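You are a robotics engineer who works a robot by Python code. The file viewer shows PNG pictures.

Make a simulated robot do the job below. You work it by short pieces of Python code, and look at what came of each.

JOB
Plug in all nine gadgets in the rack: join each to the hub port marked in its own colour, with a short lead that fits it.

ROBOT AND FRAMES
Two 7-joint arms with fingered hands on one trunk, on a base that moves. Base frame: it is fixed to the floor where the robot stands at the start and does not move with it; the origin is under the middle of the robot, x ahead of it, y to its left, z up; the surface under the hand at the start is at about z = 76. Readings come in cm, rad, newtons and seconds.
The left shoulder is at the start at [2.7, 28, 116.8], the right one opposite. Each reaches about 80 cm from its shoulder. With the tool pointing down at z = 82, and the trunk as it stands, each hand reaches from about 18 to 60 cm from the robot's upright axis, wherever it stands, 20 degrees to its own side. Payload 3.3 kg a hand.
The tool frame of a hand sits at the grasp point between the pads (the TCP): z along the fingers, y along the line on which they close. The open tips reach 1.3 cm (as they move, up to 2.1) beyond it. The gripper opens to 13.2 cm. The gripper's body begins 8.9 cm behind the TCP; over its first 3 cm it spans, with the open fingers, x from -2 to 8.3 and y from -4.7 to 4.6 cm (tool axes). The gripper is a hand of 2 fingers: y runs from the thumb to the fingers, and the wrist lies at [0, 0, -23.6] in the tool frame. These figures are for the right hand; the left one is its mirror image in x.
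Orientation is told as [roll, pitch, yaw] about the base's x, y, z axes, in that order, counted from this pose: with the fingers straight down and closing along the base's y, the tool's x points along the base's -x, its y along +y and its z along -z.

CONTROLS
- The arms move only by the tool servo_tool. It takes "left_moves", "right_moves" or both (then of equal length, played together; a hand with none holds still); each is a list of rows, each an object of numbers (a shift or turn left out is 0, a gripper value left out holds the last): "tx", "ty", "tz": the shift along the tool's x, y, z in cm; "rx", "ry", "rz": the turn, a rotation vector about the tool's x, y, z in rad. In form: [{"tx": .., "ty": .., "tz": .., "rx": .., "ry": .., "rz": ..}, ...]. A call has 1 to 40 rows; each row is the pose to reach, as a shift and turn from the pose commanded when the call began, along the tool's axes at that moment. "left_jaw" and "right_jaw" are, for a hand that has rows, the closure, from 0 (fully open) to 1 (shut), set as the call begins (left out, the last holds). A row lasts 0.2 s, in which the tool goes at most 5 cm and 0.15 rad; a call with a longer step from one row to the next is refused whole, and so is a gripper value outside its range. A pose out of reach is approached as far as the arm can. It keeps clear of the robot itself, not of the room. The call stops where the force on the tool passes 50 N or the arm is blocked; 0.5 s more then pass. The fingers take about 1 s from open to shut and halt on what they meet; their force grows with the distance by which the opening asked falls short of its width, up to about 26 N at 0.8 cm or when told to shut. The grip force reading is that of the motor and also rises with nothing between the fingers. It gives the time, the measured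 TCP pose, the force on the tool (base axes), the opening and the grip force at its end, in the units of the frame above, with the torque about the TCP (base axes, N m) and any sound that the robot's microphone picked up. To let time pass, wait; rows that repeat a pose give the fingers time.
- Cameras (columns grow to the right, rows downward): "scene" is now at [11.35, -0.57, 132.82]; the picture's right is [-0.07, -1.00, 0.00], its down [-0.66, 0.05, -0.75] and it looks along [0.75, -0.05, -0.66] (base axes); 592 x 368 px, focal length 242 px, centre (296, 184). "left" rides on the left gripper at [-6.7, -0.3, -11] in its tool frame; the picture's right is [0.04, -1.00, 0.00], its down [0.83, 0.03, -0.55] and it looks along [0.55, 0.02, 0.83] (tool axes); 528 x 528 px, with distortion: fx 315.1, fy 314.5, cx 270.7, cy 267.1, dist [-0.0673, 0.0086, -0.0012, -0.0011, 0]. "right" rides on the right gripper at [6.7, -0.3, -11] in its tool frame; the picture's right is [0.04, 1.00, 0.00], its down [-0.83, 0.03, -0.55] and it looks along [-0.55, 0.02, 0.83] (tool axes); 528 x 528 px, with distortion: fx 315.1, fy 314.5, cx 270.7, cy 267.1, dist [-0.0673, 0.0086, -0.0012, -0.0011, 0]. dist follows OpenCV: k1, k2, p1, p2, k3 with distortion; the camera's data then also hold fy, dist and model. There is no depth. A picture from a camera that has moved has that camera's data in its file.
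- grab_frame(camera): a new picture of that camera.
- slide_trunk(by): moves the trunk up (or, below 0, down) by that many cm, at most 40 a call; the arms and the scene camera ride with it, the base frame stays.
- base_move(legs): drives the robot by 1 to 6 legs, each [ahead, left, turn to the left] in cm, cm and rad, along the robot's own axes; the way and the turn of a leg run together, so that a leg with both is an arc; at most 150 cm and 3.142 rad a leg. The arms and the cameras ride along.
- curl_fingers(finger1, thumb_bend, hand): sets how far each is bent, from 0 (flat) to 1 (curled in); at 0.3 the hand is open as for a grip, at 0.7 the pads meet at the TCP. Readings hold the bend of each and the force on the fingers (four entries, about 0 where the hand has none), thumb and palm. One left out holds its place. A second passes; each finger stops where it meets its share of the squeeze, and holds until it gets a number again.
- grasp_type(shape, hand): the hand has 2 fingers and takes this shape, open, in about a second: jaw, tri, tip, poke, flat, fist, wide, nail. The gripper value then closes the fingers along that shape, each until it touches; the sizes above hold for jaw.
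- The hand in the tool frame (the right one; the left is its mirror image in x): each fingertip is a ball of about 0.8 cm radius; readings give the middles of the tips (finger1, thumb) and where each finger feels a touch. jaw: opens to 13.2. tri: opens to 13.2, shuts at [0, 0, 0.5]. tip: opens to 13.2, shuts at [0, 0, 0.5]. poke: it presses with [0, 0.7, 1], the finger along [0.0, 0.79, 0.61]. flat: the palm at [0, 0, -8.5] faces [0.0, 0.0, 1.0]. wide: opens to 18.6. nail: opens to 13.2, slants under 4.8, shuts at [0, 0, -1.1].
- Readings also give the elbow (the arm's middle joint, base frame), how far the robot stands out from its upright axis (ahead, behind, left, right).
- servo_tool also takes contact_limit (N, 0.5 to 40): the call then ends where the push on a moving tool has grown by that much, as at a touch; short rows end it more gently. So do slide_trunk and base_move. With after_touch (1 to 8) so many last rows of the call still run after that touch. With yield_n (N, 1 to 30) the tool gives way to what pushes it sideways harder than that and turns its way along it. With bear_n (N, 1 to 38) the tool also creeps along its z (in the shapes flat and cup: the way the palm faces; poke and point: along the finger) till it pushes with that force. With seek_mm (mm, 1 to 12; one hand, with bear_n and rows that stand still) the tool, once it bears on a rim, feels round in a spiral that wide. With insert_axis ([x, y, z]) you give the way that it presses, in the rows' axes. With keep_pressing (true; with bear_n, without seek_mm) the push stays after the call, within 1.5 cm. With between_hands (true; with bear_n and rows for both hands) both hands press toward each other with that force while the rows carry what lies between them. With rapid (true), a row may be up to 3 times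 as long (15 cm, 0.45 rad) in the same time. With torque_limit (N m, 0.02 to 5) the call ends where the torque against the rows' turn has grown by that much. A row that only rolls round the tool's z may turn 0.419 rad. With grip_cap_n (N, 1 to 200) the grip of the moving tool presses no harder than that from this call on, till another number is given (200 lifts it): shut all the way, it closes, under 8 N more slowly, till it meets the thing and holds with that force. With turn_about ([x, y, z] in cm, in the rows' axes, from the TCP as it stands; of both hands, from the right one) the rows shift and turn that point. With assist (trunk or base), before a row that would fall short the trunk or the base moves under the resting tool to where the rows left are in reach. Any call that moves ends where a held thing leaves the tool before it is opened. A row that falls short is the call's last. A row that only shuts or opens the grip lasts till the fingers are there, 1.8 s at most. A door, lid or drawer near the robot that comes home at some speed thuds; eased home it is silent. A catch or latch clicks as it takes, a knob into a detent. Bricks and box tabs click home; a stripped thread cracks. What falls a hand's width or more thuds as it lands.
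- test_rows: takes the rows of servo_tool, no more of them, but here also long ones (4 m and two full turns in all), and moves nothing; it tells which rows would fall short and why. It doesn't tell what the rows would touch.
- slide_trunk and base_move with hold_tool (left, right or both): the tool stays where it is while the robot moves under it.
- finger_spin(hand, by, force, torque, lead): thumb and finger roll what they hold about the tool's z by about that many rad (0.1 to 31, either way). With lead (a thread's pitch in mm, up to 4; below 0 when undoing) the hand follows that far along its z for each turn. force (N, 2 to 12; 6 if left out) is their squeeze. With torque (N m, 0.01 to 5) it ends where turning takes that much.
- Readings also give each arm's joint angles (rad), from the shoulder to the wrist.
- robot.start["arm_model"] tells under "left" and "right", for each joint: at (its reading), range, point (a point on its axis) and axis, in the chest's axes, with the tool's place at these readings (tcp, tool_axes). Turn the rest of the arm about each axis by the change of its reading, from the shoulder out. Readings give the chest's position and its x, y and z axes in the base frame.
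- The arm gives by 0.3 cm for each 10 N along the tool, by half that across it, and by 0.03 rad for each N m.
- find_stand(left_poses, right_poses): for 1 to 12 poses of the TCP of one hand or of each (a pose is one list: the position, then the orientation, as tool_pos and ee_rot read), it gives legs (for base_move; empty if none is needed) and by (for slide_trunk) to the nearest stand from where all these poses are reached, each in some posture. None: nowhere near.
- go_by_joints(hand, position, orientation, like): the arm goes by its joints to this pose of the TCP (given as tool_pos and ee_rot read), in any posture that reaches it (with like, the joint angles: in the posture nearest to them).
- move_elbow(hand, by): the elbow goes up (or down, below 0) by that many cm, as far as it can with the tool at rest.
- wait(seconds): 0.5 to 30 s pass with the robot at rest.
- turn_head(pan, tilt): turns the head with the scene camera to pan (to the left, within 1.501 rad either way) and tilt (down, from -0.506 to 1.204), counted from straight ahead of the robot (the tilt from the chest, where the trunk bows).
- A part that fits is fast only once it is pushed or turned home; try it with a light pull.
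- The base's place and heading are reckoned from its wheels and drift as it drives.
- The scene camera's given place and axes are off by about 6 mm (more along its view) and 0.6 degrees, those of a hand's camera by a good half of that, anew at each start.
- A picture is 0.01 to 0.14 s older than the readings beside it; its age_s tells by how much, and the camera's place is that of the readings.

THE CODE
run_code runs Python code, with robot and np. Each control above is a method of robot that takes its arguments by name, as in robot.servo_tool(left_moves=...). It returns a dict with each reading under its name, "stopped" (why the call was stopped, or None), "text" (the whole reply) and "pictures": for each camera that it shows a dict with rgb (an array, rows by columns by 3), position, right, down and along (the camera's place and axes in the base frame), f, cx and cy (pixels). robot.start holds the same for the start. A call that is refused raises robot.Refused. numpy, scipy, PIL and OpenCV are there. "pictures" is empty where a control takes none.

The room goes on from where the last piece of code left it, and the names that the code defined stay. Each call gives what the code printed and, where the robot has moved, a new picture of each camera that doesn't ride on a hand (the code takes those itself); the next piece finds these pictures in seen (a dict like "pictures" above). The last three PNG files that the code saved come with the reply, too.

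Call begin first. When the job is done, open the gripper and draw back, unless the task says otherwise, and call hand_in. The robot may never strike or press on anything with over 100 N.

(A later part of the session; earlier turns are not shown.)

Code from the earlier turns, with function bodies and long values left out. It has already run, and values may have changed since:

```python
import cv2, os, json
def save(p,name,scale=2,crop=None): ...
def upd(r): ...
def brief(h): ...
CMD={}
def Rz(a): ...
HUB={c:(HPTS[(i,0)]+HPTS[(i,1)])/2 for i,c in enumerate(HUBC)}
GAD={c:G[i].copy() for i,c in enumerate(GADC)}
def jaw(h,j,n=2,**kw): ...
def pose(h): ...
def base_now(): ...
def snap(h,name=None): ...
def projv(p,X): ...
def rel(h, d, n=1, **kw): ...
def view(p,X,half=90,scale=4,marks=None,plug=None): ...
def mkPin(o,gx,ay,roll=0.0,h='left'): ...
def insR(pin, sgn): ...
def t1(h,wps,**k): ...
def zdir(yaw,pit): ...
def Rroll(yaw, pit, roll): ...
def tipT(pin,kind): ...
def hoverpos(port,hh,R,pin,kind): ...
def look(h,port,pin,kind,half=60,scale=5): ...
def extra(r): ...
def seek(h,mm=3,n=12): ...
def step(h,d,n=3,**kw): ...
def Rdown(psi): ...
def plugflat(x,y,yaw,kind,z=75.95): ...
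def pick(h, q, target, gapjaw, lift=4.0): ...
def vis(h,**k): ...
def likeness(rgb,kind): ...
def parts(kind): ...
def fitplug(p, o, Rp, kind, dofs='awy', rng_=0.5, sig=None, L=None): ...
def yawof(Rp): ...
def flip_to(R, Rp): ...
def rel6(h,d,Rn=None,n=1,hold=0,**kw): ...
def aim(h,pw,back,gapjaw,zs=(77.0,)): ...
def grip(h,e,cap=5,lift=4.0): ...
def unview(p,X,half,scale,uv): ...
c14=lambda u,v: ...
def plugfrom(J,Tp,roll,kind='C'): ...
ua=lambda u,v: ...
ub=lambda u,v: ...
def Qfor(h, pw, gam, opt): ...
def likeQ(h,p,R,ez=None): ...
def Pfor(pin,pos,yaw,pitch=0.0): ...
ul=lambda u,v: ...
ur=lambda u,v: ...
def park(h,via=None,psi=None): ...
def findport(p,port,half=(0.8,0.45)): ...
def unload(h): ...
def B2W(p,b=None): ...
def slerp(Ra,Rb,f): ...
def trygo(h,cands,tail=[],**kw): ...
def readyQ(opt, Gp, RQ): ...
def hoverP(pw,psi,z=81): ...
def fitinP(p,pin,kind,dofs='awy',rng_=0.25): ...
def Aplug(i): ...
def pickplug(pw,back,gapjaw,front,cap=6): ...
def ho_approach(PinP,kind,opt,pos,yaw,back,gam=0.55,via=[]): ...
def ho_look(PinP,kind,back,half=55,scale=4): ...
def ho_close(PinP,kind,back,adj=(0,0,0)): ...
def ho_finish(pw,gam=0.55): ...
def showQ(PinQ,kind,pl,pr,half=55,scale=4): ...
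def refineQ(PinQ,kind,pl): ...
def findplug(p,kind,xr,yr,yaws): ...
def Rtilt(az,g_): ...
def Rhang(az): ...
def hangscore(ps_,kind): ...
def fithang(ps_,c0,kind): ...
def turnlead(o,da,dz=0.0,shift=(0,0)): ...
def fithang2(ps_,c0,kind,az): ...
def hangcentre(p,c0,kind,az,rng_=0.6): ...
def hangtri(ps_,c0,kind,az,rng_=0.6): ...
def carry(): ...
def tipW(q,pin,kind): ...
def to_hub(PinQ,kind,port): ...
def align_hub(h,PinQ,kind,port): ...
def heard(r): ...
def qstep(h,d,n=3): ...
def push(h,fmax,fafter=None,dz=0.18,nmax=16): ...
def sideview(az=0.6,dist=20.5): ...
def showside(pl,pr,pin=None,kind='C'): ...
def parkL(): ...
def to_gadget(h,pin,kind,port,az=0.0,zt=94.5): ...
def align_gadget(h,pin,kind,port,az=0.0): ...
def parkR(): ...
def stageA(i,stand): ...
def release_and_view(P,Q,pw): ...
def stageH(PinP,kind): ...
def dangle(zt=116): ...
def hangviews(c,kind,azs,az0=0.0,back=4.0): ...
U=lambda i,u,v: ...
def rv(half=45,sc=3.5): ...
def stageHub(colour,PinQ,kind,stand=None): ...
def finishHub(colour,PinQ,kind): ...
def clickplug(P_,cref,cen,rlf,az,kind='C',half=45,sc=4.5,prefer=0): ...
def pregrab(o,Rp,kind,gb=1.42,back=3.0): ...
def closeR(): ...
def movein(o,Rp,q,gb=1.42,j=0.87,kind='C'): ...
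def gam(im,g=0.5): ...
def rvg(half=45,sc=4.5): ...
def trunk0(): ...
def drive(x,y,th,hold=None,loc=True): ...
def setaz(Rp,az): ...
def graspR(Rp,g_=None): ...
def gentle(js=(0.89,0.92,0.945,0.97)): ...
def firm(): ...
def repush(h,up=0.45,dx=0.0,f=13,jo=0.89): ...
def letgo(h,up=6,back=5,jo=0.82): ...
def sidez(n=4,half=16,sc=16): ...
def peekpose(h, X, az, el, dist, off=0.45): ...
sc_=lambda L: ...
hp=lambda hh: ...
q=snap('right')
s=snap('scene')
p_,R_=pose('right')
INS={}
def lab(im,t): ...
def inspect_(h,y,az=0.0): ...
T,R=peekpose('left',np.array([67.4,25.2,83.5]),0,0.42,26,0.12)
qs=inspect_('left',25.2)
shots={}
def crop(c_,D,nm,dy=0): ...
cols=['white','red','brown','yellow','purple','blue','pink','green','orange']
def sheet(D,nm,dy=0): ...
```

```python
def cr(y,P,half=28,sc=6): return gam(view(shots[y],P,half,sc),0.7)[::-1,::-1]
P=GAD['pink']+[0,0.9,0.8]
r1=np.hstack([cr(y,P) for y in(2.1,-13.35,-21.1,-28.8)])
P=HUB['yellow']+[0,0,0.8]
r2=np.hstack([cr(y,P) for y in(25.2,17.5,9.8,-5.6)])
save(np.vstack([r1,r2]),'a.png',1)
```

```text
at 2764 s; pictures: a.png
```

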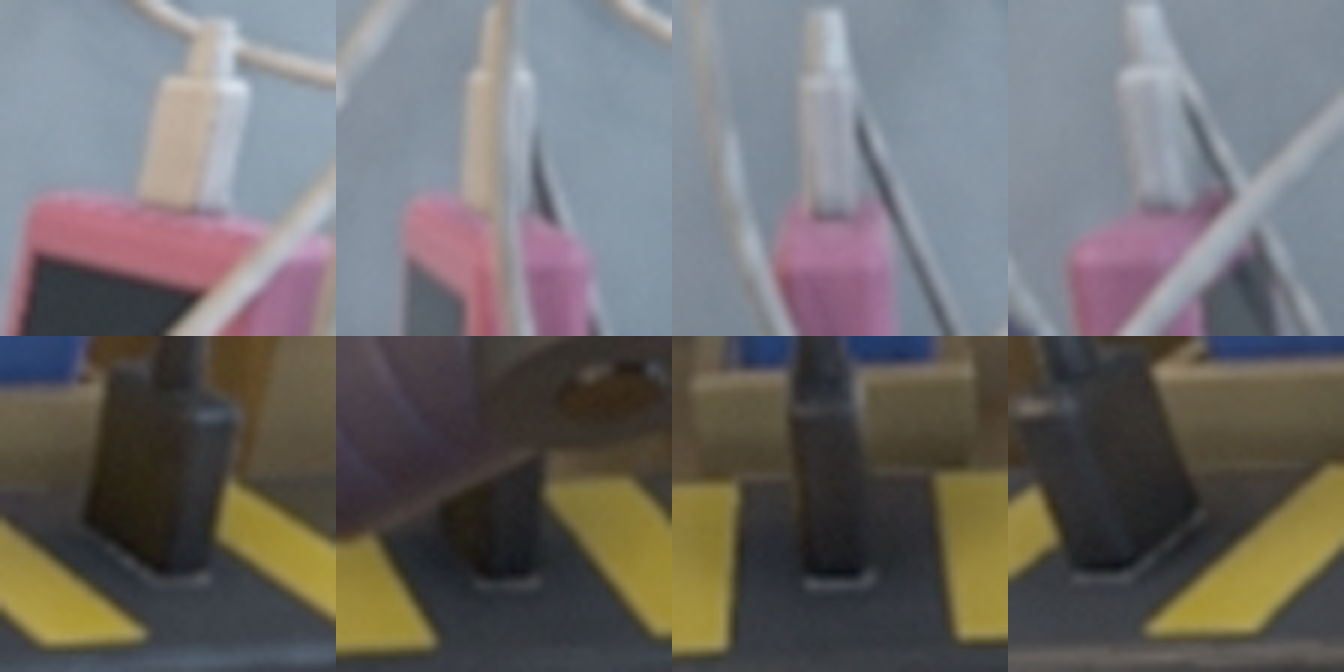

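```python
p_,R_=pose('left');assert trygo('left',[[(p_+[-3,3,8],R_),(B2W([44,24,101]),Rtilt(base_now()[2]-0.3,0.5)@Rz(np.pi))]],step=2.5)
p_,R_=pose('right');assert trygo('right',[[(p_+[-4,-4,3],R_)]],step=2.5)
jaw('left',0.0,n=5);jaw('right',0.0,n=5,grip_cap_n=200)
drive(-4,1,0)
upd(robot.wait(seconds=10))
s=snap('scene');brief('left');brief('right')
u=projv(s,np.array([62,2,84.]));x0=int(u[0]-135);y0=int(u[1]-60)
save(s['rgb'][y0:y0+125,x0:x0+270],'a.png',5)
```

```text
W corr [-0.098 -0.682 -0.009] [('scene', 188), ('left', 200), ('right', 130)]
base [-4.246  0.961  0.005]
left t 2786.1 pos [38.73, 26.38, 101.12] rot [0.001, 0.504, 2.878] F [0.4, -0.6, 0.5] gap 13.19 gf 0.1 stop None
right t 2786.1 pos [37.75, -21.76, 102.37] rot [-0.002, -0.001, 0.039] F [0.3, -0.8, 0.3] gap 13.18 gf 0.1 stop None
at 2786 s; pictures: scene, a.png
```

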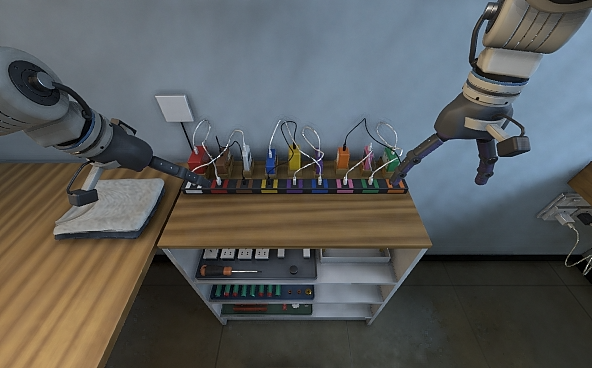

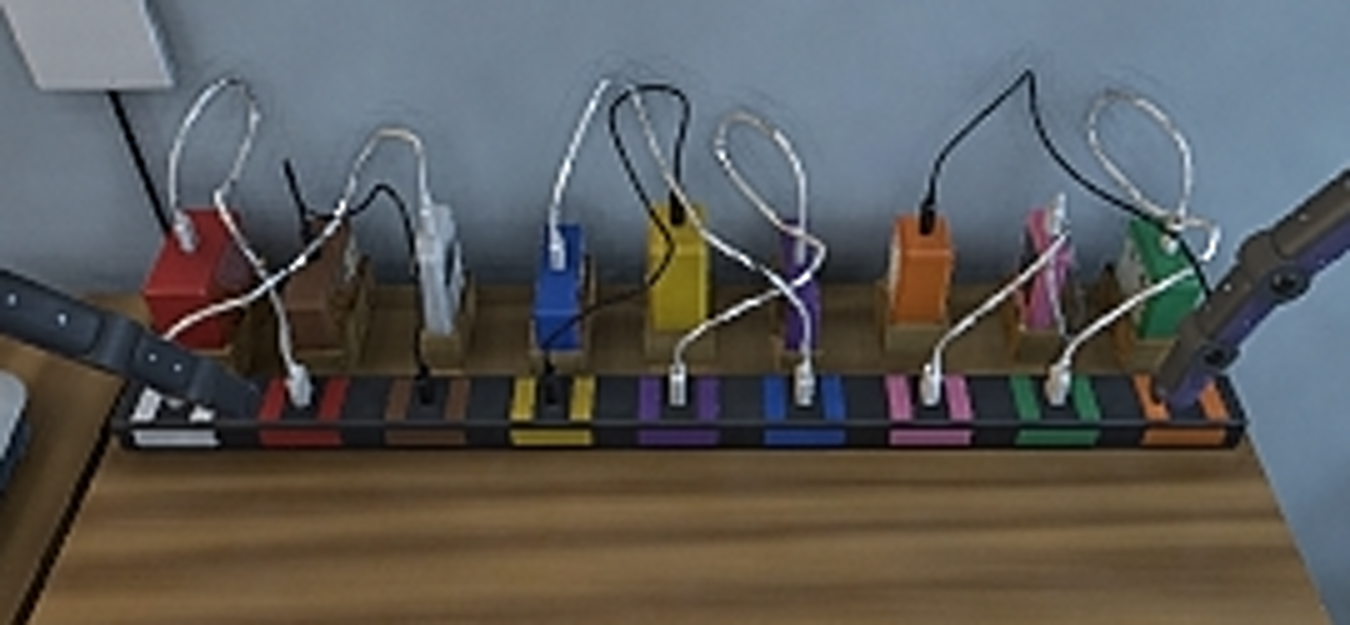

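Request:
hand_in()

```text
Handed in.
```

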